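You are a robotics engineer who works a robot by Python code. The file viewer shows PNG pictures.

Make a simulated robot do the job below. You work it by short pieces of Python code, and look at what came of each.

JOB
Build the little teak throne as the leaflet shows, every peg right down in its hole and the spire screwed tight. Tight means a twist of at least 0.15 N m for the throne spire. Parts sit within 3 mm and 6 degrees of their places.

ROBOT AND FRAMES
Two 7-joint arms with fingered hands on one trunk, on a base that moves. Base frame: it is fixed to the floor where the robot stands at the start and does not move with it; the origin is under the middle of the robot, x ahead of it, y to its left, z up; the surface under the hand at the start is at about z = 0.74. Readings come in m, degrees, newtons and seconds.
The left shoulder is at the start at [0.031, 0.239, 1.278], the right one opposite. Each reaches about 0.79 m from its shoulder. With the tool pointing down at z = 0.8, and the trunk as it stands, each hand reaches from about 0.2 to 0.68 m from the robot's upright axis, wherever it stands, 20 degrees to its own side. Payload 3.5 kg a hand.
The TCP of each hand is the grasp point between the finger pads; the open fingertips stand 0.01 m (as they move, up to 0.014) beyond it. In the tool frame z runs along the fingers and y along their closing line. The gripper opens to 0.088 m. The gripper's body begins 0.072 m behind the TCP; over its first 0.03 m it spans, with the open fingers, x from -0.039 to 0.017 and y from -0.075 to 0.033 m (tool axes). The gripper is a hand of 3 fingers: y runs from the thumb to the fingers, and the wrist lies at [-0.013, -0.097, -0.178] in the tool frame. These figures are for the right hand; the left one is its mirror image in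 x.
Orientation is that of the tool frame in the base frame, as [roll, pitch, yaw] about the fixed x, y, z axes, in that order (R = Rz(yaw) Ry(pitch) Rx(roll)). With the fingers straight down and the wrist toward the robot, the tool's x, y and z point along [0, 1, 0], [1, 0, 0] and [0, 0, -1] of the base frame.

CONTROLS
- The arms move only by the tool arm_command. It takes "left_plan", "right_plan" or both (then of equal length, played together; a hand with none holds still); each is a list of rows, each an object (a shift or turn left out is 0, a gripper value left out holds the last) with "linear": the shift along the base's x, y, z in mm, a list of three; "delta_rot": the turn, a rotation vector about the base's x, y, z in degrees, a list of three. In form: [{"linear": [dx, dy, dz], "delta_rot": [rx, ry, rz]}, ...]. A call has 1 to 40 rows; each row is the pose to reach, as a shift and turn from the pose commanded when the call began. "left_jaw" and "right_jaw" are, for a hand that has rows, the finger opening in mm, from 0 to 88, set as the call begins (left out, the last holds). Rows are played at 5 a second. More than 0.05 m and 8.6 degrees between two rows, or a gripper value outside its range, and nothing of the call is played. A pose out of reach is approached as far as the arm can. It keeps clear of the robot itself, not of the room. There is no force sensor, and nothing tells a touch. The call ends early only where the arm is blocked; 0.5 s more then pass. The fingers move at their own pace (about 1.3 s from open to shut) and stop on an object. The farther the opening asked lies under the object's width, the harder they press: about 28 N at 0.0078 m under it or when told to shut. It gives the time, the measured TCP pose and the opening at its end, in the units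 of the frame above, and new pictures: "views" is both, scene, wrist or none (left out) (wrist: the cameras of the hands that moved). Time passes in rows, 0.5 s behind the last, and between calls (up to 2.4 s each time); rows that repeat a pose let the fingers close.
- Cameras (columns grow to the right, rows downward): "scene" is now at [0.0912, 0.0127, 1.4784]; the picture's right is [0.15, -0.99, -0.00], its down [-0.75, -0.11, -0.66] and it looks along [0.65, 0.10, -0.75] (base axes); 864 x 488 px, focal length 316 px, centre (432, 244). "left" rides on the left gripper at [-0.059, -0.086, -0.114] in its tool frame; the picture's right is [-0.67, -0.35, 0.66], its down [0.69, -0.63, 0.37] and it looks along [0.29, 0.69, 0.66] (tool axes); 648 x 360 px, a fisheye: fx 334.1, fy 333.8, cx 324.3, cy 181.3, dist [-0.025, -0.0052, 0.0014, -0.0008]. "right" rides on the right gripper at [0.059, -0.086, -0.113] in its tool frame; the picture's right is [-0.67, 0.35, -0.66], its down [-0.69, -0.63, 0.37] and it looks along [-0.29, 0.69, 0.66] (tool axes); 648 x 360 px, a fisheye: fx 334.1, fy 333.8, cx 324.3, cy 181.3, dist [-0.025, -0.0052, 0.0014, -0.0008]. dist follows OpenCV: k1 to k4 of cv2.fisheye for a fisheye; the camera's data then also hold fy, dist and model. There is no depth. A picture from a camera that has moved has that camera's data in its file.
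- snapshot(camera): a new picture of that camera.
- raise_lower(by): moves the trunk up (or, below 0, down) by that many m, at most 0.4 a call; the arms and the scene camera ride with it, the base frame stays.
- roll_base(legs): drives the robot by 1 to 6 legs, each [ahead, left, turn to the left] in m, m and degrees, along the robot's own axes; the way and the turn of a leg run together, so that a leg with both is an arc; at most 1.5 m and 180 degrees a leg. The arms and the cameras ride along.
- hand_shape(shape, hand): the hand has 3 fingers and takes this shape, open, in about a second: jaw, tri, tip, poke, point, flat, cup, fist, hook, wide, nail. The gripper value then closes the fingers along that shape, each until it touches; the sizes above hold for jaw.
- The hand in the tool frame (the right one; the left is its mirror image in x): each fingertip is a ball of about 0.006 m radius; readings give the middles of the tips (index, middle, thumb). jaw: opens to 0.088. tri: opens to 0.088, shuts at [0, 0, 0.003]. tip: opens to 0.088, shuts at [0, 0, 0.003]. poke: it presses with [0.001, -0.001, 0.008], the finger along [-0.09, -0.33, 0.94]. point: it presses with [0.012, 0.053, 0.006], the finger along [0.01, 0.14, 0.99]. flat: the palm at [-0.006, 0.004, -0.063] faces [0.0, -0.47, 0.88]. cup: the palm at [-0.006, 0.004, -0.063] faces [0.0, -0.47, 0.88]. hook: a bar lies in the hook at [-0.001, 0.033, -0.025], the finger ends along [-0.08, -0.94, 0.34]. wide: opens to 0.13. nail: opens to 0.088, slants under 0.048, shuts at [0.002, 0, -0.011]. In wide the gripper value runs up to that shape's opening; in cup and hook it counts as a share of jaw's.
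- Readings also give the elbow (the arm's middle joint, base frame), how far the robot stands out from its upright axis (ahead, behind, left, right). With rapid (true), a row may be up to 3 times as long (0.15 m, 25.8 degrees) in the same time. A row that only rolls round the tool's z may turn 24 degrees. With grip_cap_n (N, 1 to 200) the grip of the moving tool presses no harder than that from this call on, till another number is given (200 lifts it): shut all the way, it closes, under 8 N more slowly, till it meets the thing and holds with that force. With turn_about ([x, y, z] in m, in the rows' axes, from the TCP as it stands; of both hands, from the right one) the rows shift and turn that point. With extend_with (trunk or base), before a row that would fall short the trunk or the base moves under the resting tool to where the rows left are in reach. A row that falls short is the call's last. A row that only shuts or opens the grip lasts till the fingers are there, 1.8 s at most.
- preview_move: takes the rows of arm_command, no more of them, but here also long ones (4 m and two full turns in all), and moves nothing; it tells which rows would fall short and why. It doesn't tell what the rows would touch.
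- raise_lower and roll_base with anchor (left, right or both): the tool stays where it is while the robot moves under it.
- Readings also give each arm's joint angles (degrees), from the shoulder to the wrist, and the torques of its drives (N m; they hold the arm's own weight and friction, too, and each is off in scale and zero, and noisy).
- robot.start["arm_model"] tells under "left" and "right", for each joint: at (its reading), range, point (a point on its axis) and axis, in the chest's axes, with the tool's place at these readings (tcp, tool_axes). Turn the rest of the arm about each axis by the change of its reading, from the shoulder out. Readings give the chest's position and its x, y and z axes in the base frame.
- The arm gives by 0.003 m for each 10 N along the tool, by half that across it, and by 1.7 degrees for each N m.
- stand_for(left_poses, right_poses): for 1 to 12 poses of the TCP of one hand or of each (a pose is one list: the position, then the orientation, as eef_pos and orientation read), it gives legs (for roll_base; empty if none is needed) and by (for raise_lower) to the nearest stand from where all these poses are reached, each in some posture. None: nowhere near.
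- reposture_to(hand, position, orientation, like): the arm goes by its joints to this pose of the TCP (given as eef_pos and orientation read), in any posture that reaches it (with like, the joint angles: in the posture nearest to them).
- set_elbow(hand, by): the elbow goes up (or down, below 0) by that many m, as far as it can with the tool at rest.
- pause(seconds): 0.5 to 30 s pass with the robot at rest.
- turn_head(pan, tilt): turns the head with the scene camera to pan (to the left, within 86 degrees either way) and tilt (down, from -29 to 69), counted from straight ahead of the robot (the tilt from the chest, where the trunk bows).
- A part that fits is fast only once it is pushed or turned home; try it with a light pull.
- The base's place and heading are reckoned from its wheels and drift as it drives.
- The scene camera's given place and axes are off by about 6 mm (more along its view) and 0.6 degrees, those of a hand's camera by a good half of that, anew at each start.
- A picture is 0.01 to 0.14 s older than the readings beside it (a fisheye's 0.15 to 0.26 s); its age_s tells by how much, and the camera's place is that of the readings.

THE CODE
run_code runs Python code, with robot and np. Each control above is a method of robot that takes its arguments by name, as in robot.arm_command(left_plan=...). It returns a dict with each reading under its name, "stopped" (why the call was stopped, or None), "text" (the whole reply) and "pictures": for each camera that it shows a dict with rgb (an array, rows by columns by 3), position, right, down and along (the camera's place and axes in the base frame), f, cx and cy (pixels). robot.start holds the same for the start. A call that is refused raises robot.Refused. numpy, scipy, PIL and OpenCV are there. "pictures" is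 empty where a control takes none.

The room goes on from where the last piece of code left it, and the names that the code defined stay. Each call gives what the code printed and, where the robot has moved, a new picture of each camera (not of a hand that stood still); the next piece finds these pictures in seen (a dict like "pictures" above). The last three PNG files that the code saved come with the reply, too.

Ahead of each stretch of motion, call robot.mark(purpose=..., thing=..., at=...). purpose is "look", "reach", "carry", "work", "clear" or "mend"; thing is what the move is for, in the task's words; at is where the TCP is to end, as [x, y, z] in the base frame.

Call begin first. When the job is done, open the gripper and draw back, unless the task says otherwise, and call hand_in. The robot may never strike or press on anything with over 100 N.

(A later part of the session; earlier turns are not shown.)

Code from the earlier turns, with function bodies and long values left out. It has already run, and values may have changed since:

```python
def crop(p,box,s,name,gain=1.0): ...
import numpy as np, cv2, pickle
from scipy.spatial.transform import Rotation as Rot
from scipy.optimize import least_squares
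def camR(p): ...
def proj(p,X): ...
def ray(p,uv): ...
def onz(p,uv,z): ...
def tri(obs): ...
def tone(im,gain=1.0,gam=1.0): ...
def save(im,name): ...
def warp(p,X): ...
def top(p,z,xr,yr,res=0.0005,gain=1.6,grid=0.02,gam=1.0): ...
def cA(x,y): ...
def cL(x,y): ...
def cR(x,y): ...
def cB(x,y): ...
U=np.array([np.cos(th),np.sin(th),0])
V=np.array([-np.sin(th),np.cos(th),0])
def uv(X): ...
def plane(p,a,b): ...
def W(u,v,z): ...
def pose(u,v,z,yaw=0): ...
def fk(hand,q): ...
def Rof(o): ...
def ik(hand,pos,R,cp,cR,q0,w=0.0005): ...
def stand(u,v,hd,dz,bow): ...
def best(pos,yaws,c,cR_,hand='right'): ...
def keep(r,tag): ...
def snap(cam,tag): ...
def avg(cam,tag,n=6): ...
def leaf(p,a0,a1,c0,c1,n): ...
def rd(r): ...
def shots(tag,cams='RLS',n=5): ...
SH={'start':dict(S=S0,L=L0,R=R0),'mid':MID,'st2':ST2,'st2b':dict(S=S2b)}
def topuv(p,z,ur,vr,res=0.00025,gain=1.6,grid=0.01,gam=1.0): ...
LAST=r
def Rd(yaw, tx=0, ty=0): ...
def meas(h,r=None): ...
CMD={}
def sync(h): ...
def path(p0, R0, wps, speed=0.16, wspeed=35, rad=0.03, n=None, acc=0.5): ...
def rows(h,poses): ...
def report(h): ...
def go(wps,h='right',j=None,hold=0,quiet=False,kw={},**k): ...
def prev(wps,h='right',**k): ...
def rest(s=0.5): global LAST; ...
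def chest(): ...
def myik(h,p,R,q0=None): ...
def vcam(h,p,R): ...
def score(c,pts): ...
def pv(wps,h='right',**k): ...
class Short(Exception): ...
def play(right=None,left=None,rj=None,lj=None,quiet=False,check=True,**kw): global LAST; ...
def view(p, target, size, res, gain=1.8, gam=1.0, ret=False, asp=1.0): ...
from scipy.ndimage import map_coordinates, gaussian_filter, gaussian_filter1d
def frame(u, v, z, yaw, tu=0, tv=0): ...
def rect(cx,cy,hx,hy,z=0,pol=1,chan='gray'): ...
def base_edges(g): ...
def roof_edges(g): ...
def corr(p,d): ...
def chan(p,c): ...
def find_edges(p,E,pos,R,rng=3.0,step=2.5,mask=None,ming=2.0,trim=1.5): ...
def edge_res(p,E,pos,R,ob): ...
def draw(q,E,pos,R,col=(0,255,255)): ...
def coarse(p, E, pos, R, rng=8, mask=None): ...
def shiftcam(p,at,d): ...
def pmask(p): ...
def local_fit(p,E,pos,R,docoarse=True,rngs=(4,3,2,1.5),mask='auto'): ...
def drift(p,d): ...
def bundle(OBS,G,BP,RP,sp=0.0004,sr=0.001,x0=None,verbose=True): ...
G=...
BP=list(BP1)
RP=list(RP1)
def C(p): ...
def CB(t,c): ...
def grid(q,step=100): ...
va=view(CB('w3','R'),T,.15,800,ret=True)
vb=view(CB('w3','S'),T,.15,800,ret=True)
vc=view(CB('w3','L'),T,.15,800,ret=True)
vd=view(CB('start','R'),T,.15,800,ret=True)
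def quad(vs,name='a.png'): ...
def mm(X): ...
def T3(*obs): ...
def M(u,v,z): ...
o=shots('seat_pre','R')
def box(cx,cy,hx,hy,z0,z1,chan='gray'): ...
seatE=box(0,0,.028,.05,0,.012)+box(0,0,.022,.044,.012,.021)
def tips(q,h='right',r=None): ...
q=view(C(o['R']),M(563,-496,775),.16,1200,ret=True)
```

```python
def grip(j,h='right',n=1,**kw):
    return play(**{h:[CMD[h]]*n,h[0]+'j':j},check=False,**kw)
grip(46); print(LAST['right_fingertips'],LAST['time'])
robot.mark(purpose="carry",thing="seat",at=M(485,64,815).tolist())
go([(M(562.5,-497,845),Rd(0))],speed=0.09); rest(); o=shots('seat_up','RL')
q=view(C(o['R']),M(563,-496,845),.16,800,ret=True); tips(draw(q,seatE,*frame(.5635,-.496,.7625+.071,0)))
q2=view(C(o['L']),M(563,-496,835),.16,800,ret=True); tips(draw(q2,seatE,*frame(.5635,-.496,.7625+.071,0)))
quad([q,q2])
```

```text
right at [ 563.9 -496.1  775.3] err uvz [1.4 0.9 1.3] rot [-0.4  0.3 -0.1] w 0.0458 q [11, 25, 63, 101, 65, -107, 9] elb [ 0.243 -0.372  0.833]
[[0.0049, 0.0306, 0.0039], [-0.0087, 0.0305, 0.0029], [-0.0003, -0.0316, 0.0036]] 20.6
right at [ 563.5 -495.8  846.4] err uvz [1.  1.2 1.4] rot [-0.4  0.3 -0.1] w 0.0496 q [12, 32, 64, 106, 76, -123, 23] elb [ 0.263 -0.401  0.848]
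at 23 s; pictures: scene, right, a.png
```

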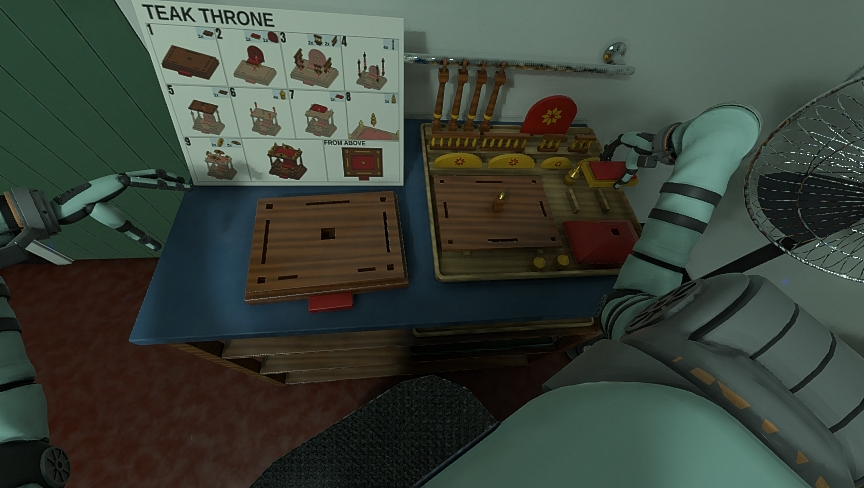

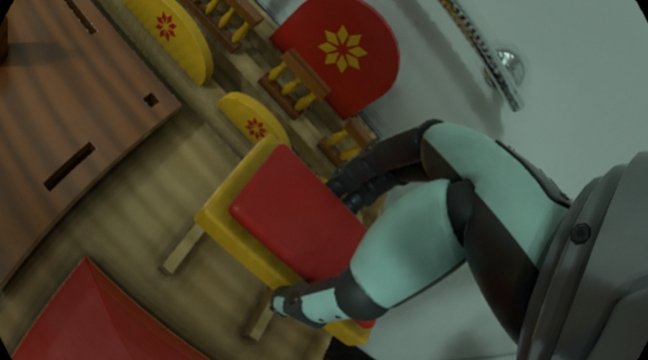

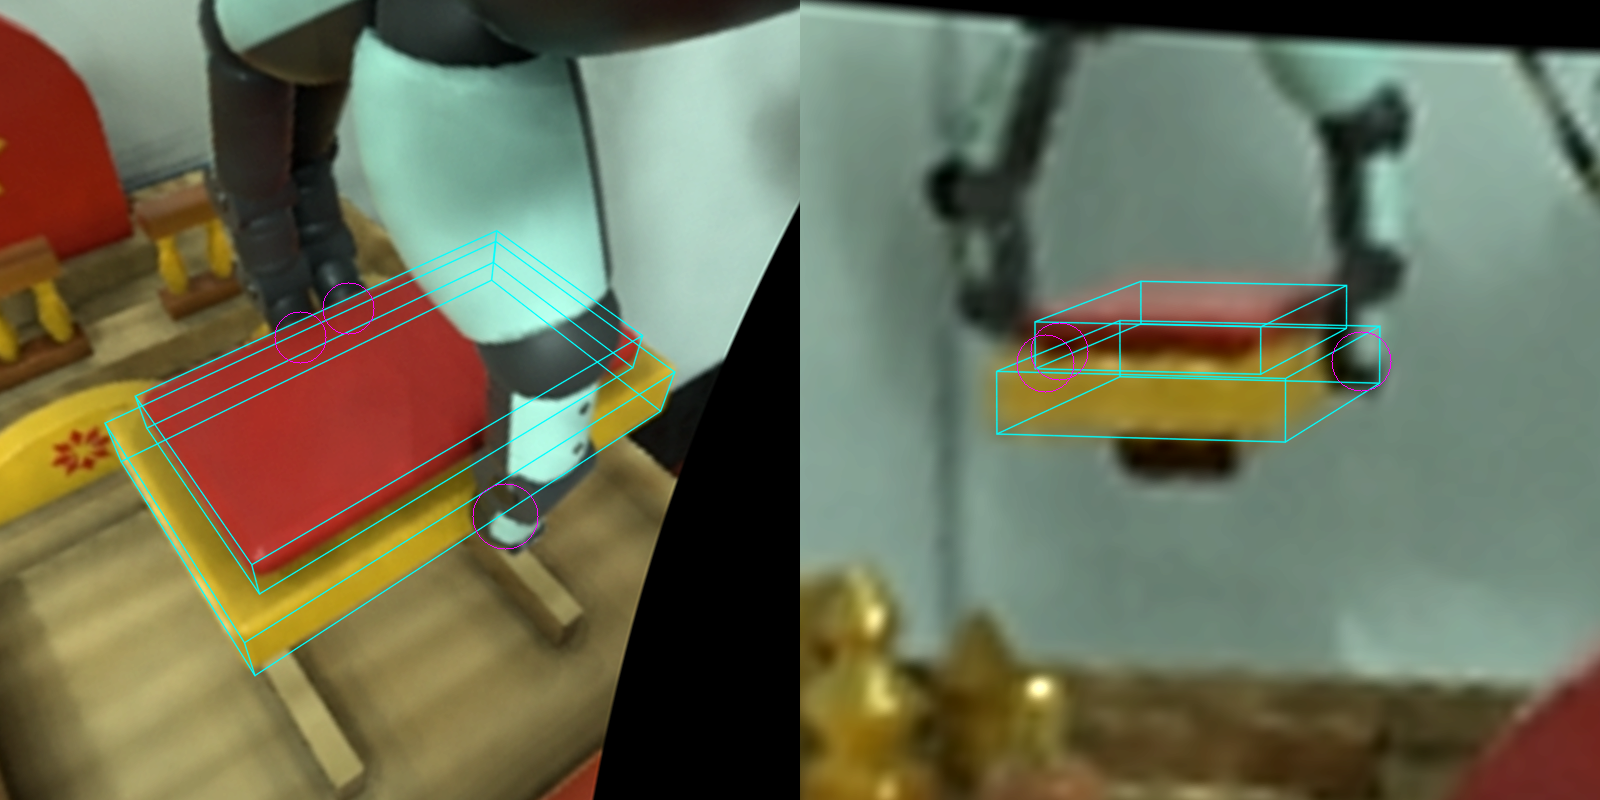

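```python
def B(x,y,z):
    p,R=frame(*BP); return p+R@np.array([x,y,z])/1000
go([(M(580,-400,865),Rd(0)),(M(580,-150,865),Rd(1)),(B(5,0,55),Rd(2.83)),(B(4,-1,32),Rd(2.83))],speed=0.2,rad=0.03)
rest(); o=shots('seat_h','RL')
def CBase(p,extra=None,docoarse=False,E=None,verbose=True):
    # camera pose refined on the base's holes
    q=C(p); E=E or base_edges(G); pos,R=frame(*BP); mk=pmask(p) if extra is None else extra
    for c in set(e[3] for e in E): q['_'+c]=chan(p,c)
    d=np.zeros(6)
    for rg in (4,3,2,1.5):
        ob=find_edges(corr(q,d),E,pos,R,rng=rg,mask=mk,ming=3)
        if len(ob)<10: print('few edges'); return q
        d=least_squares(lambda x: np.r_[edge_res(corr(q,x),E,pos,R,ob)/0.5,x[:3]/0.0008,x[3:]/0.002],d,loss='soft_l1',x_scale=0.001).x
    res=edge_res(corr(q,d),E,pos,R,ob)
    if verbose: print(p['cam'],'n',len(ob),'med',np.median(np.abs(res)).round(2),'d',(d*1000).round(1))
    return corr(q,d)
cr,cl=CBase(o['R']),CBase(o['L'])
seatE=box(0,0,.028,.05,0,.014)+box(0,0,.022,.044,.014,.021)+box(0,0,.012,.012,-.012,0)
ps=(.485,.064,.7802+.0195,2.83)
qs=[draw(draw(view(c,B(5,0,15),.16,800,ret=True),seatE,*frame(*ps)),base_edges(G),*frame(*BP),col=(0,255,0)) for c in (cr,cl)]
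quad(qs+[view(c,B(5,0,15),.16,800) for c in (cr,cl)])
```

```text
right at [485.6  64.7 812.9] err uvz [1.4 1.6 0.7] rot [-0.2  0.2 -0.4] w 0.0498 q [35, 2, -24, 113, 35, -141, 101] elb [ 0.288 -0.167  0.823]
right n 308 med 0.29 d [-0.5 -0.7  0.3 -0.1 -3.3 -0.4]
left n 202 med 0.15 d [-0.2  0.4  0.4 -0.3  0.5  1. ]
at 28 s; pictures: scene, right, a.png
```

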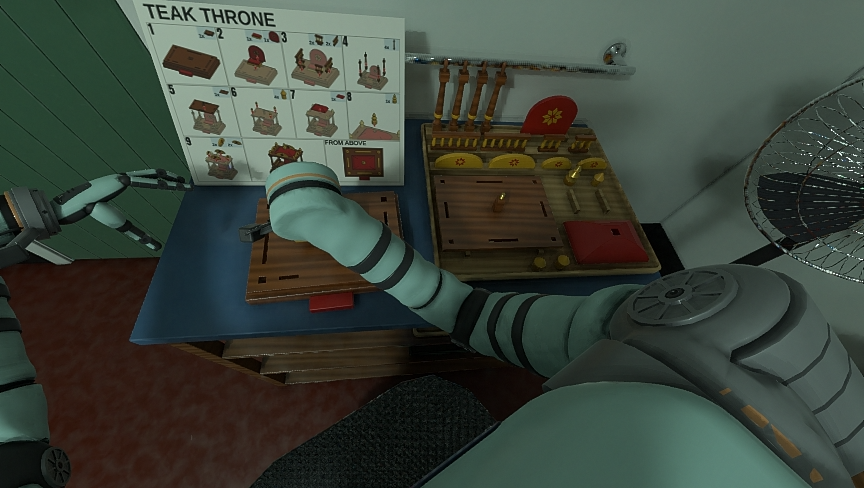

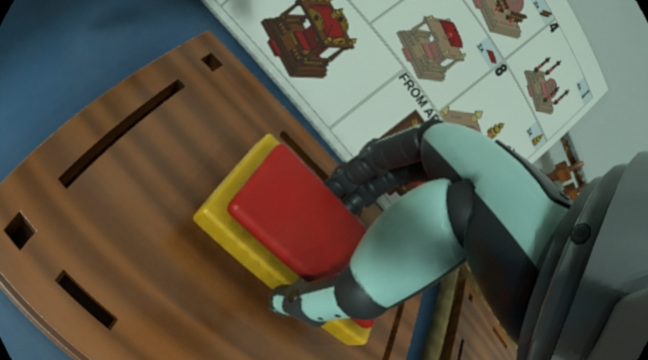

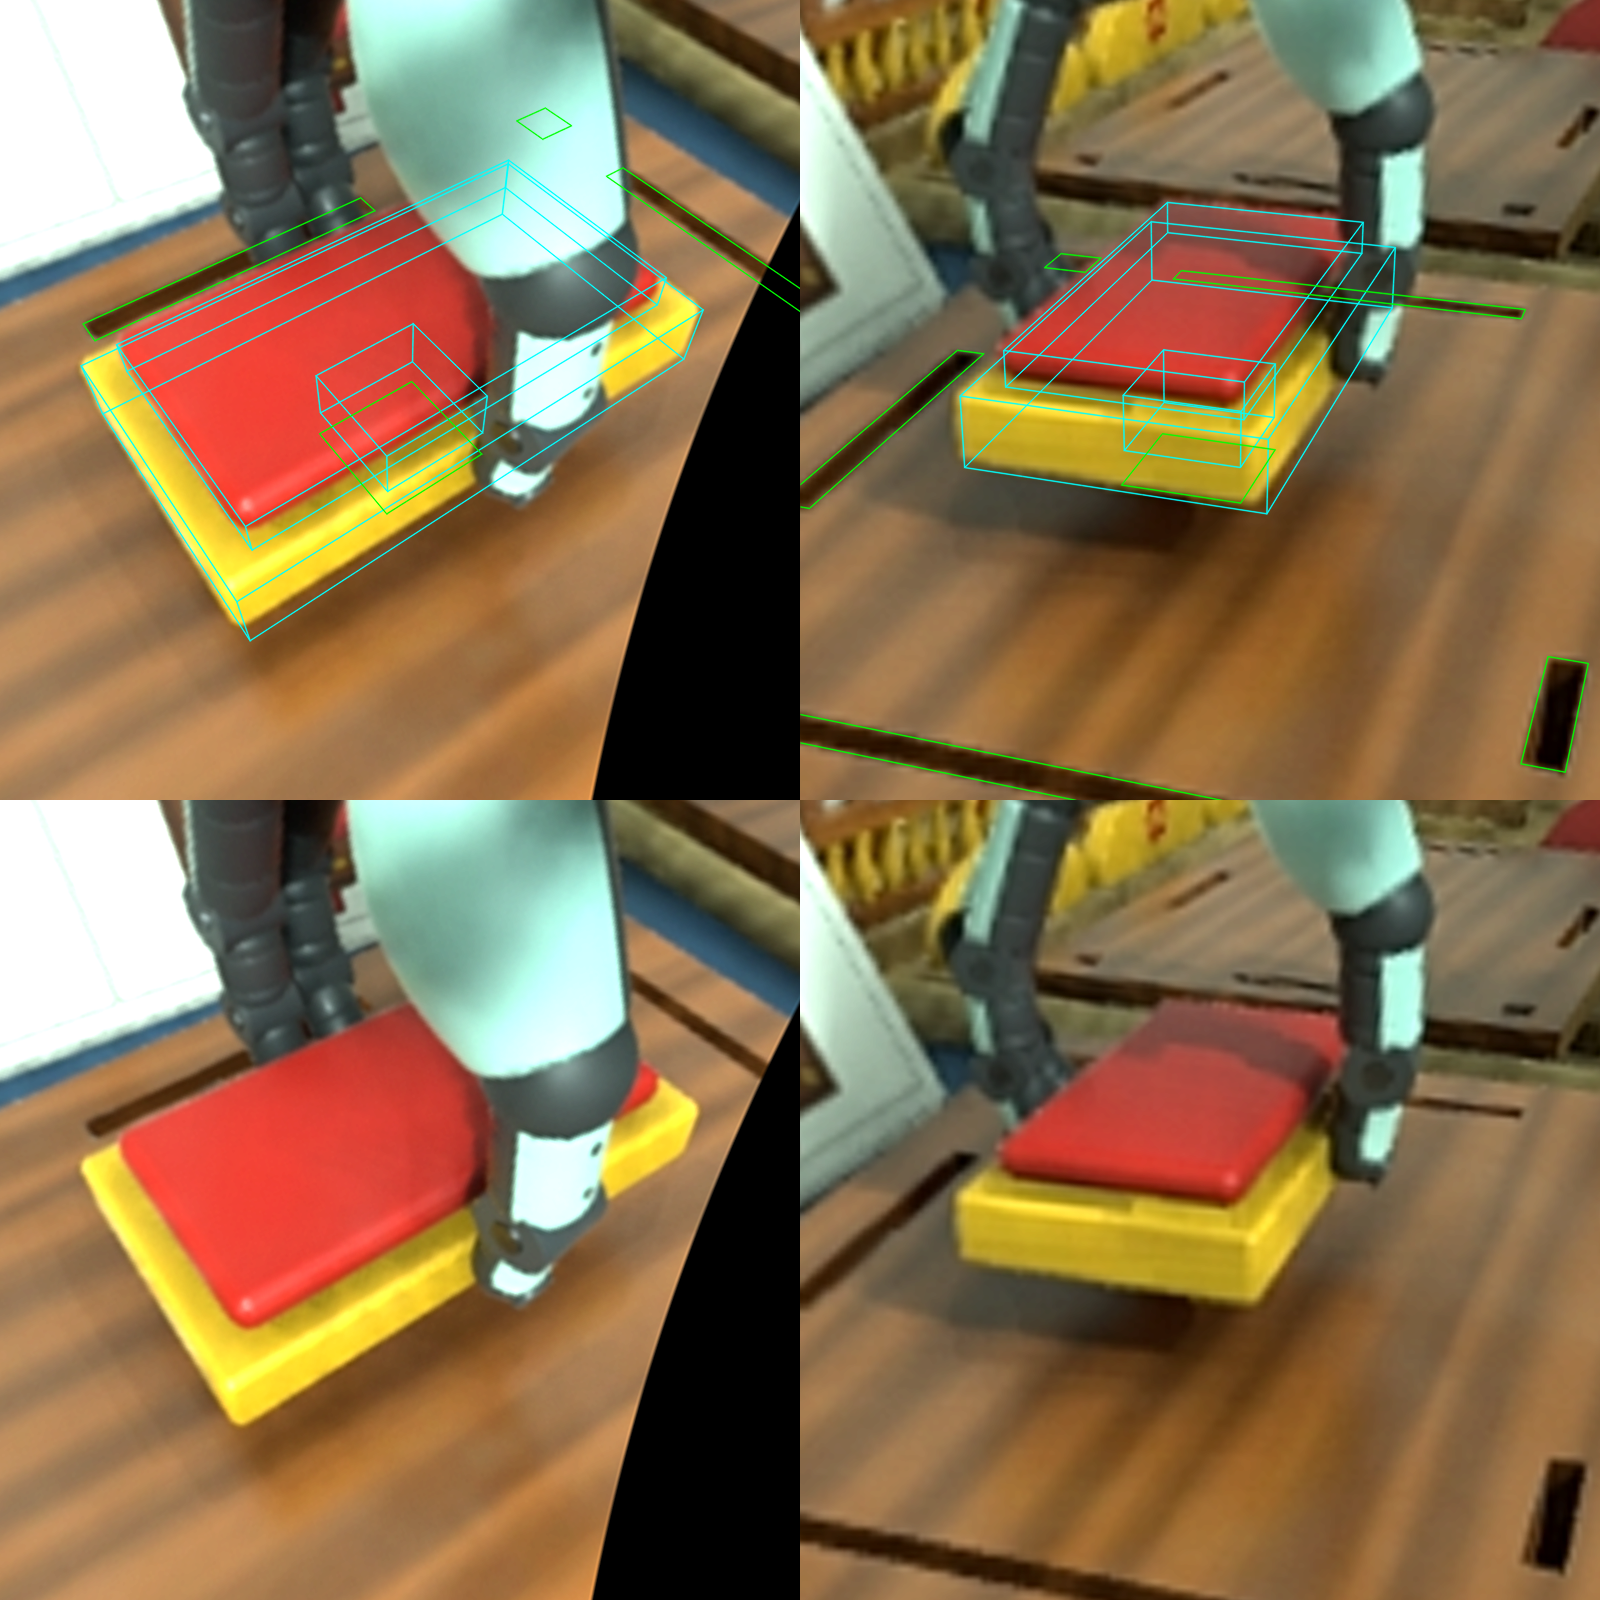

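```python
lib5=r'''
def bframe(x):
    # x: mm, mm, mm, yaw, tilt about x, tilt about y; in the throne base's frame (origin: middle of its top)
    p,R=frame(*BP); return p+R@np.array(x[:3])/1000, R@Rot.from_euler('z',x[3],degrees=True).as_matrix()@Rot.from_euler('xy',x[4:6],degrees=True).as_matrix()
def tframe(x): return frame(x[0]/1000,x[1]/1000,x[2]/1000,*x[3:6])
def bx(cx,cy,hx,hy,z0,z1): return np.array([[cx-hx,cy-hy,z0],[cx+hx,cy+hy,z1]])/1000
def bedges(b): 
    c=(b[0]+b[1])/2; h=(b[1]-b[0])/2; return box(c[0],c[1],h[0],h[1],b[0][2],b[1][2])
def hidden(X,c,boxes,eps=2e-4):
    hid=np.zeros(len(X),bool); d=c-X
    for b in boxes:
        with np.errstate(all='ignore'):
            t0=(b[0]+eps-X)/d; t1=(b[1]-eps-X)/d
        tn=np.minimum(t0,t1).max(1); tf=np.maximum(t0,t1).min(1); hid|=(tf>np.maximum(tn,0))&(tn<1)
    return hid
def handmask(p,dil=3):
    im=cv2.GaussianBlur(p['rgb'],(0,0),0.8).astype(float); r,g,b=im[...,0],im[...,1],im[...,2]
    mx=im.max(2)+1
    gray=((r-b)/mx<0.16)&((b-r)/mx<0.33)&(mx>22)
    teal=(g>r*1.12)&(g>b*0.98)
    m=((gray&(mx<85))|teal).astype(np.uint8); m=cv2.morphologyEx(m,cv2.MORPH_OPEN,np.ones((3,3),np.uint8))
    return 1-cv2.dilate(m,np.ones((2*dil+1,)*2,np.uint8))
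def cedges(p,E,pos,R,boxes=(),rng=3,step=2.5,mask=None,ming=4.0,trim=2.5):
    out=[]; H,Wd=p['rgb'].shape[:2]; im=p['rgb'].astype(float); cl=R.T@(p['position']-pos); s=np.arange(-rng-1,rng+1.01,0.25)
    for i,e in enumerate(E):
        a,b=e[0],e[1]; A=pos+R@a; B=pos+R@b; qa,qb=proj(p,[A,B]); L=np.linalg.norm(qb-qa)
        if L<1.0 or L>900: continue
        n=max(1,int((L-2*trim)/step)); ts=0.5+(np.arange(n)-(n-1)/2)*step/L
        hid=hidden(a+ts[:,None]*(b-a),cl,boxes)
        X=A+ts[:,None]*(B-A); q=proj(p,X); t=proj(p,X+1e-3*(B-A))-q; t/=np.linalg.norm(t,axis=1)[:,None]; nn=np.stack([-t[:,1],t[:,0]],1)
        for k in range(n):
            x,y=q[k]
            if hid[k] or not(4<x<Wd-5 and 4<y<H-5): continue
            if mask is not None and not mask[int(y),int(x)]: continue
            o=np.array([-1,0,1.])[:,None]; co=[y+s*nn[k,1]+o*t[k,1],x+s*nn[k,0]+o*t[k,0]]
            pr=np.array([map_coordinates(im[...,c],co,order=1,mode='nearest').mean(0) for c in range(3)])
            d=np.linalg.norm(gaussian_filter1d(pr,2.0,order=1,axis=1)*4,axis=0)
            dd=d*np.exp(-0.5*(s/(1.0*rng))**2); j=4+np.argmax(dd[4:-4])
            while 4<j<len(s)-5 and d[j+1]>d[j]: j+=1
            while 4<j<len(s)-5 and d[j-1]>d[j]: j-=1
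            if j<=4 or j>=len(s)-5 or d[j]<ming: continue
            den=d[j-1]-2*d[j]+d[j+1]; sj=s[j]+0.25*(0.5*(d[j-1]-d[j+1])/den if den<0 else 0)
            out.append((i,ts[k],*(q[k]+sj*nn[k]),*nn[k],d[j]))
    return np.array(out).reshape(-1,7)
def fitpart(cams,model,x0,sig,fr=None,rngs=(4,3,2,1.5,1.5),masks=None,verbose=True,ming=4.0):
    fr=fr or bframe; x0=np.array(x0,float); sig=np.array(sig,float); x=x0.copy()
    masks=masks or [handmask(c) for c in cams]
    def mod(x,c):
        pos,R=fr(x); return model(x[6:],R.T@(c['position']-pos))
    for rg in rngs:
        obs=[]
        for c,mk in zip(cams,masks):
            E,bs=mod(x,c); obs.append(cedges(c,E,*fr(x),bs,rng=rg,mask=mk,ming=ming))
        def f(x):
            r=np.concatenate([edge_res(c,mod(x,c)[0],*fr(x),ob)/0.4 for c,ob in zip(cams,obs) if len(ob)])
            return np.r_[np.sign(r)*np.sqrt(np.log1p(r*r))*0.7,(x-x0)/sig]
        s=least_squares(f,x,max_nfev=20); x=s.x
    sd=np.sqrt(np.diag(np.linalg.inv(s.jac.T@s.jac)))
    if verbose: print('fit',x.round(2),'\n sd',sd.round(2),[ (len(ob),np.median(np.abs(edge_res(c,mod(x,c)[0],*fr(x),ob))).round(2)) for c,ob in zip(cams,obs) if len(ob)])
    FIT.update(x=x,obs=obs,cams=cams,model=model,fr=fr,sd=sd)
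    return x
FIT={}
def drawvis(q,E,boxes,pos,R,col=(0,255,255)):
    cl=R.T@(q['position']-pos)
    for e in E:
        n=max(3,int(np.linalg.norm(e[1]-e[0])/0.002)); Xl=np.linspace(0,1,n)[:,None]*(e[1]-e[0])+e[0]; h=hidden(Xl,cl,boxes); px=np.round(proj(q,pos+Xl@R.T)*16).astype(int)
        for k in range(n-1):
            if not(h[k] or h[k+1]): cv2.line(q['rgb'],tuple(px[k].tolist()),tuple(px[k+1].tolist()),col,1,cv2.LINE_AA,4)
    return q
def showfit(size=.16,res=700,dz=0,gain=1.8,holes=None,name='a.png',asp=1.0,raw=False):
    x=FIT['x']; pos,R=FIT['fr'](x); qs=[];rs=[]
    for c,ob in zip(FIT['cams'],FIT['obs']):
        q=view(c,pos+[0,0,dz/1000],size,res,gain=gain,ret=True,asp=asp); rs.append(q['rgb'].copy()); E,bs=FIT['model'](x[6:],R.T@(c['position']-pos)); drawvis(q,E,bs,pos,R)
        if holes: draw(q,*holes,col=(0,255,0))
        if len(ob):
            for a in proj(q,c['position']+ray(c,ob[:,2:4])): cv2.circle(q['rgb'],(int(round(a[0])),int(round(a[1]))),1,(255,0,255),-1)
        qs.append(q['rgb'])
    save(np.vstack([np.hstack(qs),np.hstack(rs)]) if raw else np.hstack(qs),name)
'''
exec(lib5); open('lib5.py','w').write(lib5)
def seatM(d,c):
    bs=[bx(0,0,d[0],d[1],0,d[2]),bx(0,0,d[3],d[4],d[2],d[5])]
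    return bedges(bs[0])+bedges(bs[1]),bs
x=fitpart([cr,cl],seatM,[5.5,0.5,21,0,0,0,27.5,49.5,13,21.5,43.5,19],[3,3,3,3,3,3,1,1,2,1,1,2])
showfit(dz=8,gain=1.3)
```

```text
fit [ 5.39  0.1  23.02 -2.16 -2.53  1.95 28.64 50.5  14.46 23.43 43.38 16.71] 
 sd [0.1  0.17 0.18 0.08 0.12 0.24 0.11 0.17 0.14 0.11 0.18 0.17] [(376, np.float64(0.22)), (155, np.float64(0.31))]
at 28 s; pictures: a.png
```

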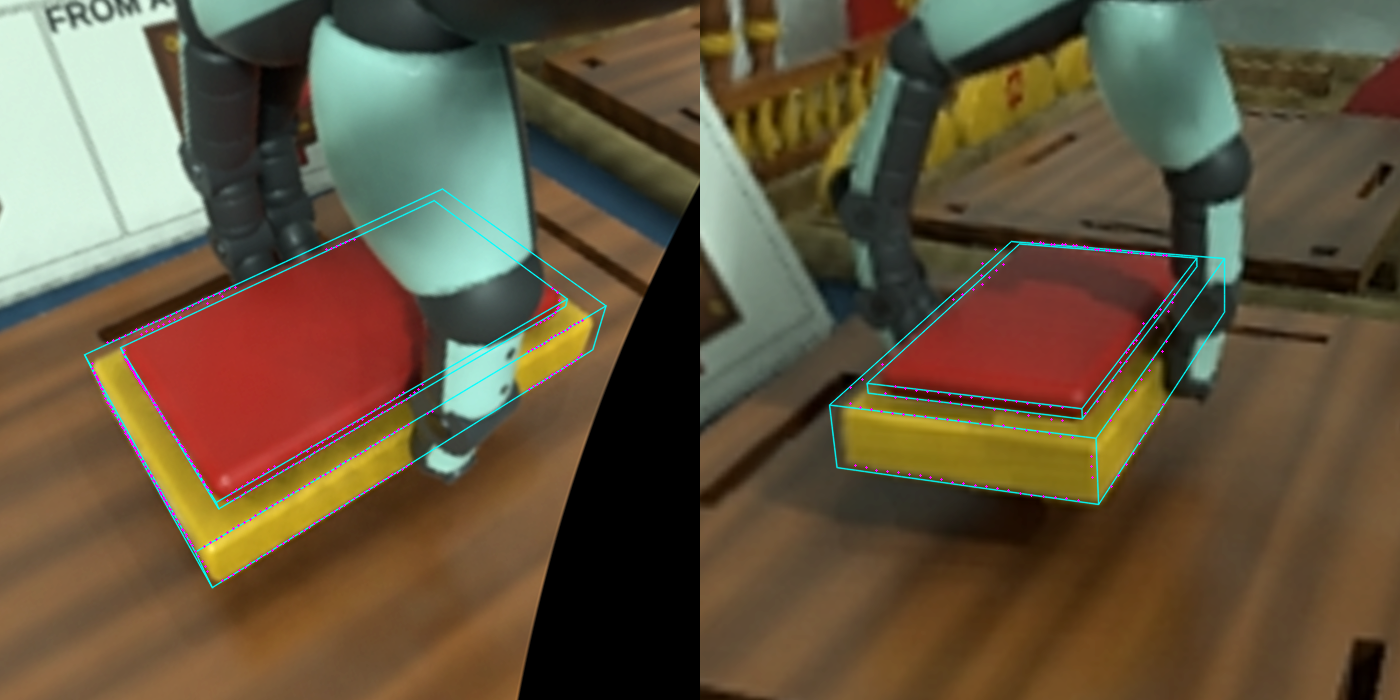

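```python
lib6=r'''
from scipy.spatial import ConvexHull
_oct=np.array([[1,0,0],[0,1,0],[0,0,1],[.7071,.7071,0],[.7071,0,.7071],[0,.7071,.7071],[.577,.577,.577]])
_sg=np.array([[a,b,c] for a in(-1,1) for b in(-1,1) for c in(-1,1)])
def rbox(cx,cy,hx,hy,z0,z1,r=0.3):
    h=np.array([hx,hy,(z1-z0)/2]); c=np.array([cx,cy,(z0+z1)/2])
    return (c+(_sg[:,None,:]*((h-r)+_oct[None]*r)).reshape(-1,3))/1000
def lathe(prof,cx=0,cy=0,n=24):
    a=np.arange(n)*2*np.pi/n
    return np.concatenate([np.stack([cx+r*np.cos(a),cy+r*np.sin(a),np.full(n,z)],1) for r,z in prof])/1000
CH={'y':np.array([-.55,1,-.45]),'r':np.array([1,-1.5,0]),'k':np.array([-.33,-.33,-.33]),'w':np.array([.33,.33,.33]),'t':np.array([1,-1,0.])}
def silh(Vs,cl):
    d=Vs.mean(0)-cl; d/=np.linalg.norm(d); r=np.cross(d,[0.02,0.01,1.]); r/=np.linalg.norm(r); dn=np.cross(d,r)
    c=Vs-cl; h=ConvexHull(np.stack([c@r,c@dn],1)/(c@d)[:,None]).vertices
    return np.stack([np.roll(h,-1),h],1)   # so that (-ty,tx) points outward
def hid2(X,c,eqs,eps=1.5e-4):
    hid=np.zeros(len(X),bool); d=c-X
    for e in eqs:
        f0=X@e[:,:3].T+e[:,3]+eps; fd=d@e[:,:3].T
        with np.errstate(all='ignore'): t=-f0/fd
        tn=np.where(fd<0,t,-np.inf).max(1); tf=np.where(fd>0,t,np.inf).min(1); hid|=(tf>np.maximum(tn,0))&(tn<1)
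    return hid
def sil_samples(p,prims,pos,R,step=2.0,occ=()):
    cl=R.T@(p['position']-pos); eqs=[ConvexHull(v[0]).equations for v in prims]; out=[]
    for i,pr in enumerate(prims):
        Vs=pr[0]
        if pr[1] is None: continue
        pairs=silh(Vs,cl); q=proj(p,pos+Vs@R.T); L=np.linalg.norm(q[pairs[:,1]]-q[pairs[:,0]],axis=1); cs=np.r_[0,np.cumsum(L)]
        ss=np.arange(step/2,cs[-1],step); k=np.searchsorted(cs,ss)-1; t=(ss-cs[k])/L[k]; a,b=pairs[k,0],pairs[k,1]
        X=Vs[a]+t[:,None]*(Vs[b]-Vs[a]); ok=~hid2(X,cl,[e for j,e in enumerate(eqs) if j!=i])
        Xw=pos+X@R.T
        if len(occ): ok&=~hid2(Xw,p['position'],occ)
        if len(pr)>2: ok&=pr[2](X*1000)
        qq=proj(p,Xw); tt=proj(p,Xw+1e-2*(Vs[b]-Vs[a])@R.T)-qq; tt/=np.linalg.norm(tt,axis=1)[:,None]+1e-12
        out.append(np.c_[np.full(len(t),i),a,b,t,qq,-tt[:,1],tt[:,0]][ok])
    return np.concatenate(out)
def sil_obs(p,prims,pos,R,rng,mask,ming,occ=()):
    S=sil_samples(p,prims,pos,R,occ=occ); H,Wd=p['rgb'].shape[:2]; im=p['rgb'].astype(float); s=np.arange(-rng-1,rng+1.01,0.25)
    S=S[(S[:,4]>4)&(S[:,4]<Wd-5)&(S[:,5]>4)&(S[:,5]<H-5)]
    if mask is not None: S=S[mask[S[:,5].astype(int),S[:,4].astype(int)]>0]
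    if not len(S): return S
    o=np.array([-1,0,1.])[None,:,None]; nx,ny=S[:,6,None,None],S[:,7,None,None]
    co=[S[:,5,None,None]+s*ny-o*nx,S[:,4,None,None]+s*nx+o*ny]
    pr=np.stack([map_coordinates(im[...,c],co,order=1,mode='nearest').mean(1) for c in range(3)],-1)
    D=gaussian_filter1d(pr,2.0,order=1,axis=1)*4; out=[]
    for k in range(len(S)):
        c=prims[int(S[k,0])][1]; d=np.linalg.norm(D[k],axis=1) if c=='a' else -(D[k]@CH[c])
        dd=d*np.exp(-0.5*(s/(1.2*rng))**2); j=4+np.argmax(dd[4:-4])
        while 4<j<len(s)-5 and d[j+1]>d[j]: j+=1
        while 4<j<len(s)-5 and d[j-1]>d[j]: j-=1
        if j<=4 or j>=len(s)-5 or d[j]<ming: continue
        den=d[j-1]-2*d[j]+d[j+1]; sj=s[j]+0.25*(0.5*(d[j-1]-d[j+1])/den if den<0 else 0)
        r=S[k].copy(); r[4:6]+=sj*r[6:8]; out.append(r)
    return np.array(out).reshape(-1,8)
def sil_res(p,prims,pos,R,ob):
    off=np.r_[0,np.cumsum([len(v[0]) for v in prims])]; Vs=np.concatenate([v[0] for v in prims]); o=off[ob[:,0].astype(int)]
    A=Vs[o+ob[:,1].astype(int)]; Bq=Vs[o+ob[:,2].astype(int)]
    return ((ob[:,4:6]-proj(p,pos+(A+ob[:,3:4]*(Bq-A))@R.T))*ob[:,6:8]).sum(1)
def fit(cams,model,x0,sig,fr=None,rngs=(7,5,3,2,1.5),masks=None,verbose=True,ming=2.5,occ=()):
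    fr=fr or bframe; x0=np.array(x0,float); sig=np.array(sig,float); x=x0.copy(); free=sig>0
    masks=masks or [handmask(c,2) for c in cams]
    for rg in rngs:
        pr=model(x[6:]); obs=[sil_obs(c,pr,*fr(x),rg,mk,ming,occ) for c,mk in zip(cams,masks)]; sc=max(0.4,rg/5)
        def f(y):
            z=x.copy(); z[free]=y; pr=model(z[6:]); F=fr(z)
            r=np.concatenate([sil_res(c,pr,*F,ob)/sc for c,ob in zip(cams,obs) if len(ob)])
            return np.r_[np.sign(r)*np.sqrt(np.log1p(r*r))*0.6,(y-x0[free])/sig[free]]
        s=least_squares(f,x[free],max_nfev=20); x[free]=s.x
    sd=np.zeros(len(x)); sd[free]=np.sqrt(np.diag(np.linalg.inv(s.jac.T@s.jac)))
    if verbose: print('fit',x.round(2).tolist(),'\n sd',sd.round(2).tolist(),[(len(ob),float(np.median(np.abs(sil_res(c,model(x[6:]),*fr(x),ob))).round(2))) for c,ob in zip(cams,obs) if len(ob)])
    FIT.update(x=x,obs=obs,cams=cams,model=model,fr=fr,sd=sd); return x
def drawsil(q,prims,pos,R,col=(0,255,255)):
    S=sil_samples(q,[(v[0],'a') for v in prims],pos,R,step=3)
    for x,y in S[:,4:6]: cv2.circle(q['rgb'],(int(x*16),int(y*16)),10,col,-1,cv2.LINE_AA,4)
    return q
def showfit(size=.16,res=700,dz=0,gain=1.5,holes=None,name='a.png',asp=1.0,raw=False,gam=1.0):
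    x=FIT['x']; pos,R=FIT['fr'](x); qs=[];rs=[]
    for c,ob in zip(FIT['cams'],FIT['obs']):
        q=view(c,pos+[0,0,dz/1000],size,res,gain=gain,gam=gam,ret=True,asp=asp); rs.append(q['rgb'].copy()); drawsil(q,FIT['model'](x[6:]),pos,R)
        if holes: draw(q,*holes,col=(0,255,0))
        if len(ob):
            for a in proj(q,c['position']+ray(c,ob[:,4:6])): cv2.circle(q['rgb'],(int(round(a[0])),int(round(a[1]))),1,(255,0,255),-1)
        qs.append(q['rgb'])
    save(np.vstack([np.hstack(qs),np.hstack(rs)]) if raw else np.hstack(qs),name)
'''
exec(lib6); open('lib6.py','w').write(lib6)
def seatM(d): return [(rbox(0,0,d[0],d[1],0,d[2],1.2),'y'),(rbox(0,0,d[3],d[4],d[2]-0.5,d[5],2.5),'r')]
x=fit([cr,cl],seatM,[5.5,0.5,22,0,0,0,28,50,14,22,44,20],[3,3,3,3,3,3,1,1,2,1,1,2])
showfit(dz=8,gain=1.3)
```

```text
fit [5.05, 0.42, 20.95, -1.09, -0.45, 0.5, 27.52, 49.79, 14.35, 21.96, 43.52, 22.14] 
 sd [0.15, 0.15, 0.22, 0.11, 0.21, 0.34, 0.12, 0.15, 0.19, 0.16, 0.18, 0.23] [(305, 0.12), (115, 0.23)]
at 28 s; pictures: a.png
```

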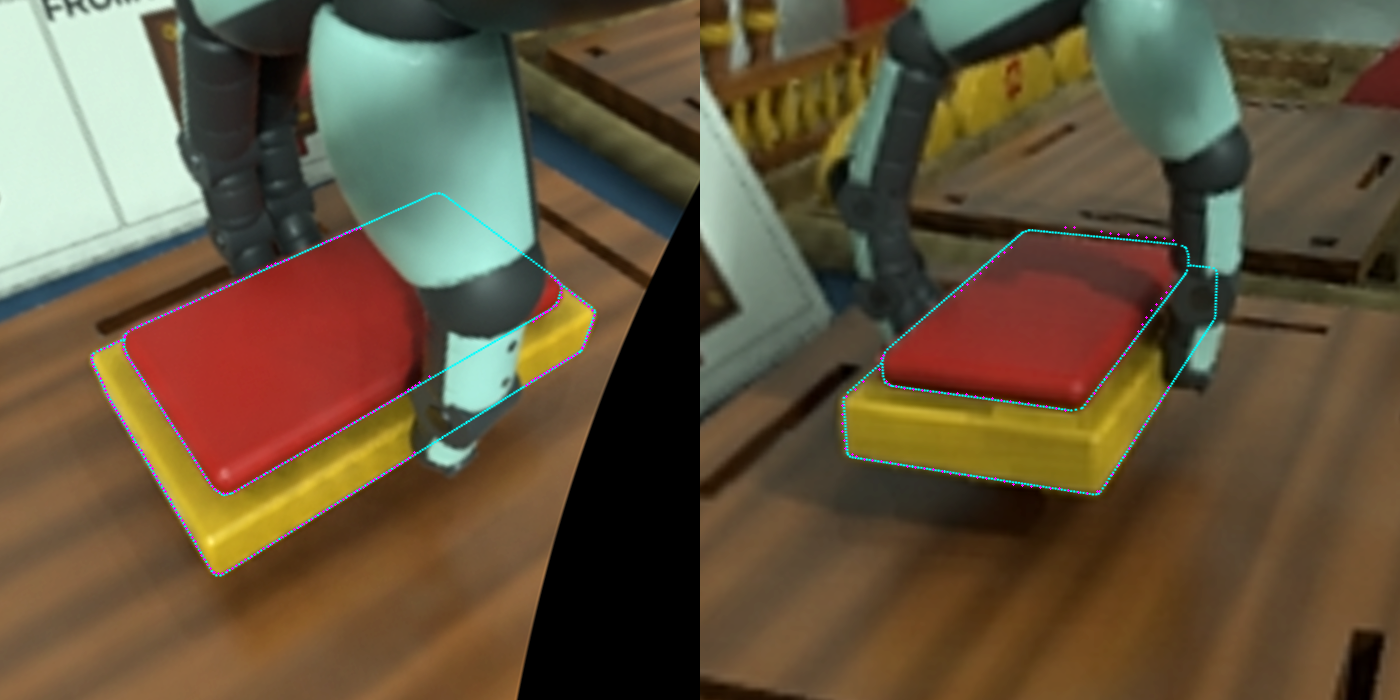

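```python
HOLD={}
def hold(x,fr=None):
    p,R=(fr or bframe)(x); c,Rc=CMD['right']; HOLD['p']=Rc.T@(p-c); HOLD['R']=Rc.T@R
    print('part in tool',(HOLD['p']*1000).round(1),Rot.from_matrix(HOLD['R']@np.array([[0,1,0],[1,0,0],[0,0,-1.]])).as_rotvec(degrees=True).round(1))
def at(*x,fr=None):
    x=list(x)+[0]*(6-len(x)); p,R=(fr or bframe)(x); Rc=R@HOLD['R'].T; return p-Rc@HOLD['p'],Rc
hold(x)
go([at(5,0,15),at(5,0,6)],speed=0.02,rad=0.002)
```

```text
part in tool [ 1.4  1.1 11. ] [ 0.5 -0.4  1.1]
right at [485.3  63.1 798.2] err uvz [1.2 0.5 1. ] rot [-0.3  0.2 -0.4] w 0.0496 q [34, 5, -27, 112, 34, -136, 101] elb [ 0.294 -0.182  0.822]
at 29 s; pictures: scene, right
```

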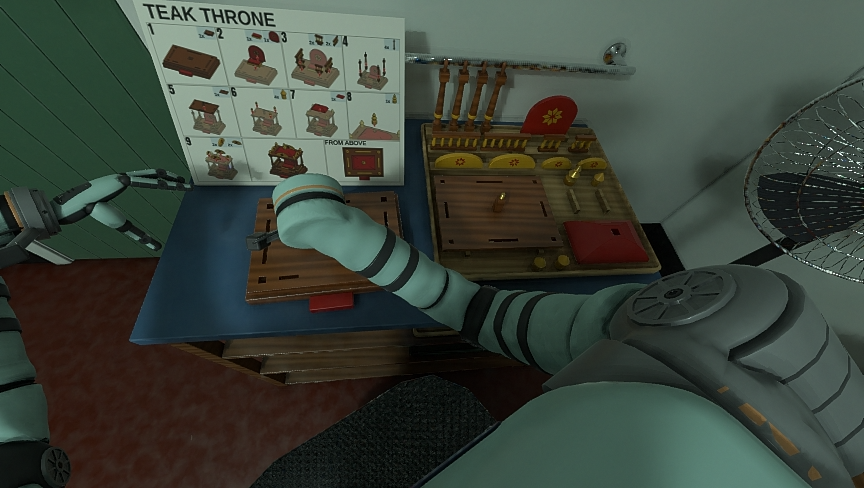

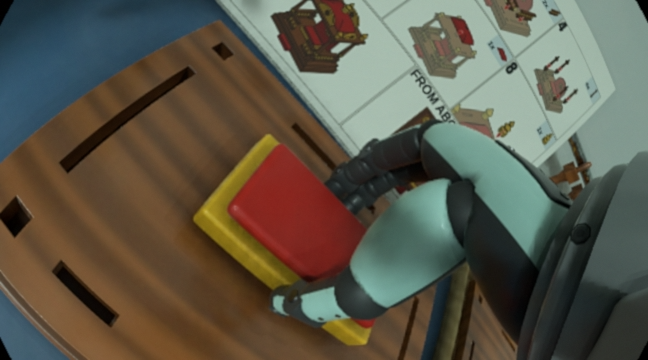

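```python
robot.mark(purpose="work",thing="seat",at=at(5,0,0)[0].tolist())
go([at(5,0,-5)],speed=0.02); rest(); o=shots('seat_in','RL'); print(LAST['right_joint torques'])
cr,cl=CBase(o['R']),CBase(o['L'])
SEAT=[27.5,49.8,14.3,22,43.5,22.1]
x=fit([cr,cl],seatM,[5,0,1,0,0,0]+SEAT,[3,3,3,3,3,3]+[0]*6); showfit(dz=8,gain=1.3)
```

```text
right at [485.6  64.4 790. ] err uvz [1.5 1.8 3.8] rot [-0.3  0.2 -0.4] w 0.05 q [34, 6, -28, 112, 34, -134, 101] elb [ 0.293 -0.186  0.825]
[5.31, -0.37, 1.1, 1.65, 0.31, 0.12, 0.09]
right n 313 med 0.24 d [-0.3  0.7  1.1 -0.8 -3.9  0.4]
left n 218 med 0.13 d [-0.3  0.2  0.5 -2.1  1.3 -0.9]
fit [4.69, -0.26, 0.28, 0.09, 0.2, 0.33, 27.5, 49.8, 14.3, 22.0, 43.5, 22.1] 
 sd [0.07, 0.04, 0.09, 0.07, 0.11, 0.14, 0.0, 0.0, 0.0, 0.0, 0.0, 0.0] [(305, 0.14), (126, 0.26)]
at 30 s; pictures: scene, right, a.png
```

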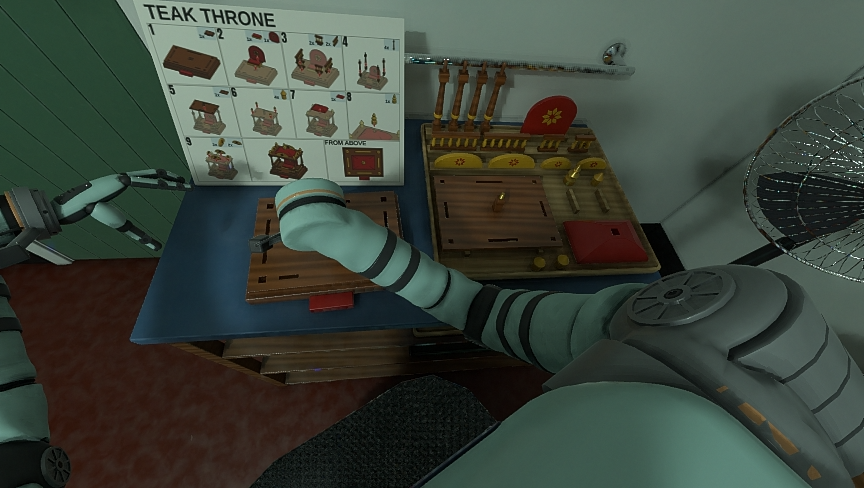

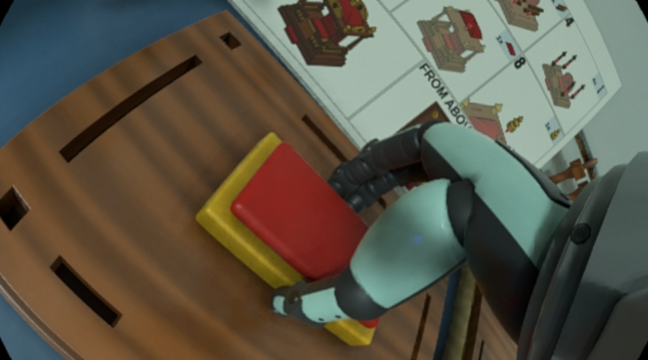

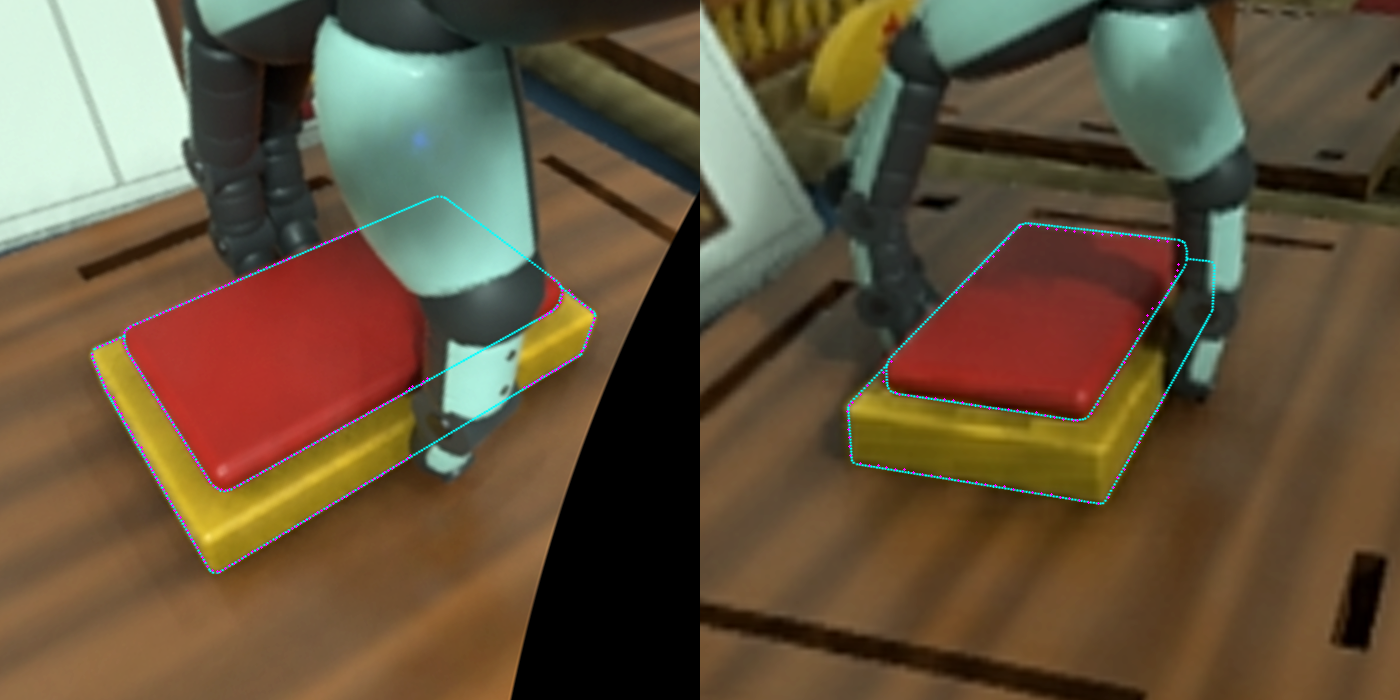

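```python
go([at(5,0,2)],speed=0.02); rest(); o=shots('seat_pull','RL'); print(LAST['right_joint torques'])
cr,cl=CBase(o['R']),CBase(o['L'])
x=fit([cr,cl],seatM,[5,0,1,0,0,0]+SEAT,[3,3,3,3,3,3]+[0]*6)
```

```text
right at [483.4  62.5 794.8] err uvz [-0.7 -0.1  1.6] rot [-0.4  0.3 -0.4] w 0.0495 q [34, 6, -28, 112, 35, -136, 102] elb [ 0.297 -0.187  0.826]
[8.98, -0.84, 1.76, 4.37, -0.31, 0.04, 0.18]
right n 294 med 0.25 d [ 0.1  0.8  0.8  1.6 -4.8  3.8]
left n 207 med 0.15 d [-0.2  0.3  0.5 -2.2  1.  -0.6]
fit [4.89, -0.14, 3.57, -0.08, -0.02, 0.36, 27.5, 49.8, 14.3, 22.0, 43.5, 22.1] 
 sd [0.08, 0.05, 0.09, 0.07, 0.11, 0.14, 0.0, 0.0, 0.0, 0.0, 0.0, 0.0] [(301, 0.14), (130, 0.18)]
at 31 s; pictures: scene, right
```

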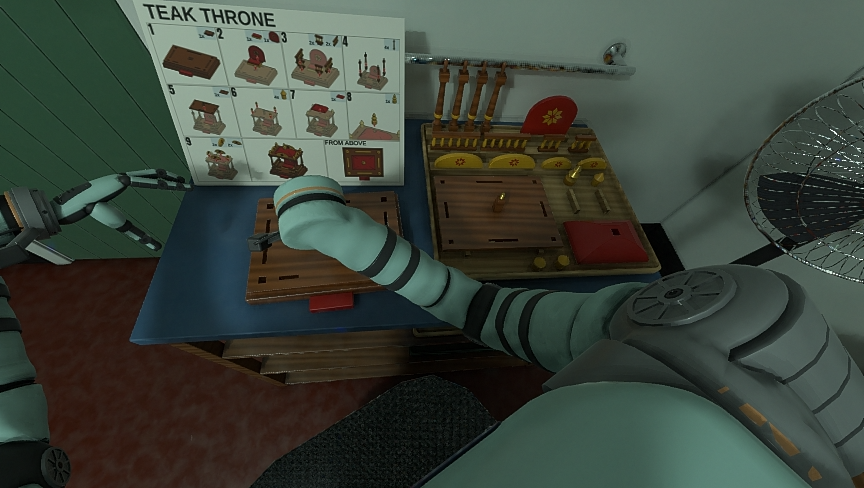

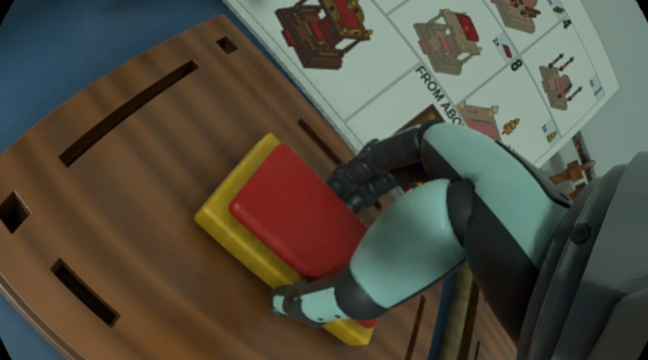

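```python
hold(x)
go([at(5,0,13.5)],speed=0.03,quiet=True)
go([at(5,0,0),at(5,0,-9)],speed=0.02,rad=0.001); rest(); o=shots('seat_in2','RL'); print(LAST['right_joint torques'])
cr,cl=CBase(o['R']),CBase(o['L'])
x=fit([cr,cl],seatM,[5,0,1,0,0,0]+SEAT,[3,3,3,3,3,3]+[0]*6)
go([at(5,0,0.5)],speed=0.02); rest(); o=shots('seat_pull2','RL'); print(LAST['right_joint torques'])
cr,cl=CBase(o['R']),CBase(o['L'])
x=fit([cr,cl],seatM,[5,0,1,0,0,0]+SEAT,[3,3,3,3,3,3]+[0]*6)
```

```text
part in tool [1.3 1.  9.5] [ 0.9 -0.5  1.2]
right at [486.   64.2 788.6] err uvz [1.8 1.5 7.9] rot [-0.3  0.1  0.1] w 0.0493 q [34, 7, -28, 111, 34, -133, 101] elb [ 0.298 -0.191  0.823]
[0.65, 0.38, -0.07, -1.67, 1.16, 0.15, -0.09]
right n 311 med 0.23 d [-1.2  1.   0.9  2.4 -3.6  4.4]
left n 219 med 0.14 d [ 0.   0.4  0.6 -2.   0.8 -1.5]
fit [4.83, -0.01, 0.02, 0.07, 0.41, 0.31, 27.5, 49.8, 14.3, 22.0, 43.5, 22.1] 
 sd [0.08, 0.04, 0.09, 0.08, 0.11, 0.14, 0.0, 0.0, 0.0, 0.0, 0.0, 0.0] [(301, 0.15), (126, 0.22)]
right at [484.8  64.3 791.2] err uvz [0.7 1.6 1. ] rot [-0.4  0.2 -0.1] w 0.0493 q [34, 6, -28, 112, 34, -134, 101] elb [ 0.294 -0.186  0.825]
[9.07, -0.7, 1.82, 4.39, -0.25, 0.05, 0.11]
right n 312 med 0.23 d [-0.4  0.1  1.6  3.2 -4.1  5.9]
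left n 224 med 0.17 d [-0.3  0.4  0.5 -1.7  1.4 -1. ]
fit [4.55, -0.12, 0.77, 0.74, 0.45, 0.22, 27.5, 49.8, 14.3, 22.0, 43.5, 22.1] 
 sd [0.08, 0.05, 0.09, 0.08, 0.11, 0.15, 0.0, 0.0, 0.0, 0.0, 0.0, 0.0] [(298, 0.14), (128, 0.19)]
at 36 s; pictures: scene, right
```

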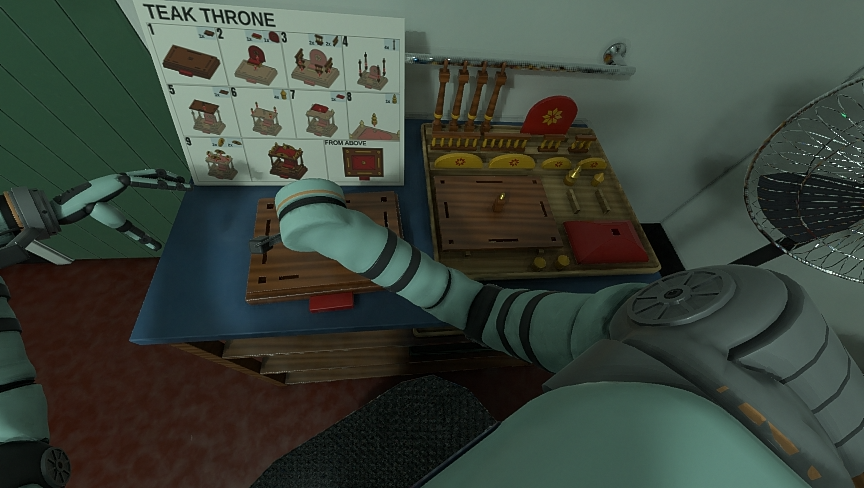

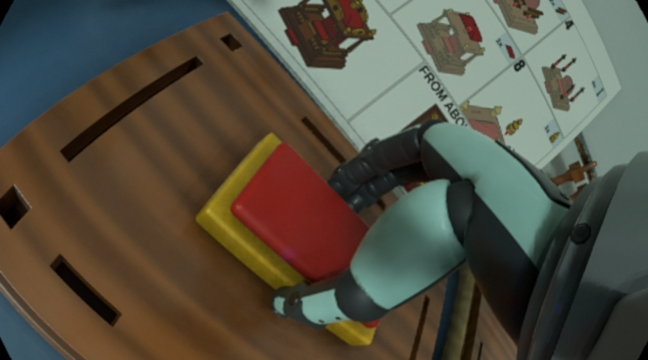

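```python
go([at(5,0,-1.5)],speed=0.02,quiet=True)
robot.mark(purpose="clear",thing="seat",at=B(5,0,60).tolist())
grip(68)
T=M(785,-440,810)
def CR(p):
    q=C(p); pos,R=frame(*RP); E=roof_edges(G); mk=pmask(p); q['_gray']=chan(p,'gray'); d=np.zeros(6)
    for rg in (4,3,2,1.5):
        ob=find_edges(corr(q,d),E,pos,R,rng=rg,mask=mk,ming=3)
        if len(ob)<10: print('few edges'); return q
        d=least_squares(lambda x: np.r_[edge_res(corr(q,x),E,pos,R,ob)/0.7,x[:3]/0.0008,x[3:]/0.002],d,loss='soft_l1',x_scale=0.001).x
    print(len(ob),(d*1000).round(1)); return corr(q,d)
va=view(CB('w3','R'),T,.2,800,ret=True); vb=view(CB('w3','S'),T,.2,800,ret=True); vc=view(CB('w3','L'),T,.2,800,ret=True); vd=view(CR(SH['seat_up']['R']),T,.2,800,ret=True)
quad([va,vb,vc,vd])
```

```text
right at [483.9  62.6 788.6] err uvz [-0.3 -0.1  0.4] rot [-0.3  0.1 -0.2] w 0.07 q [34, 6, -28, 112, 34, -134, 101] elb [ 0.294 -0.189  0.823]
93 [ 0.1 -1.3 -1.4 -0.1 -0.  -0.1]
at 38 s; pictures: scene, right, a.png
```

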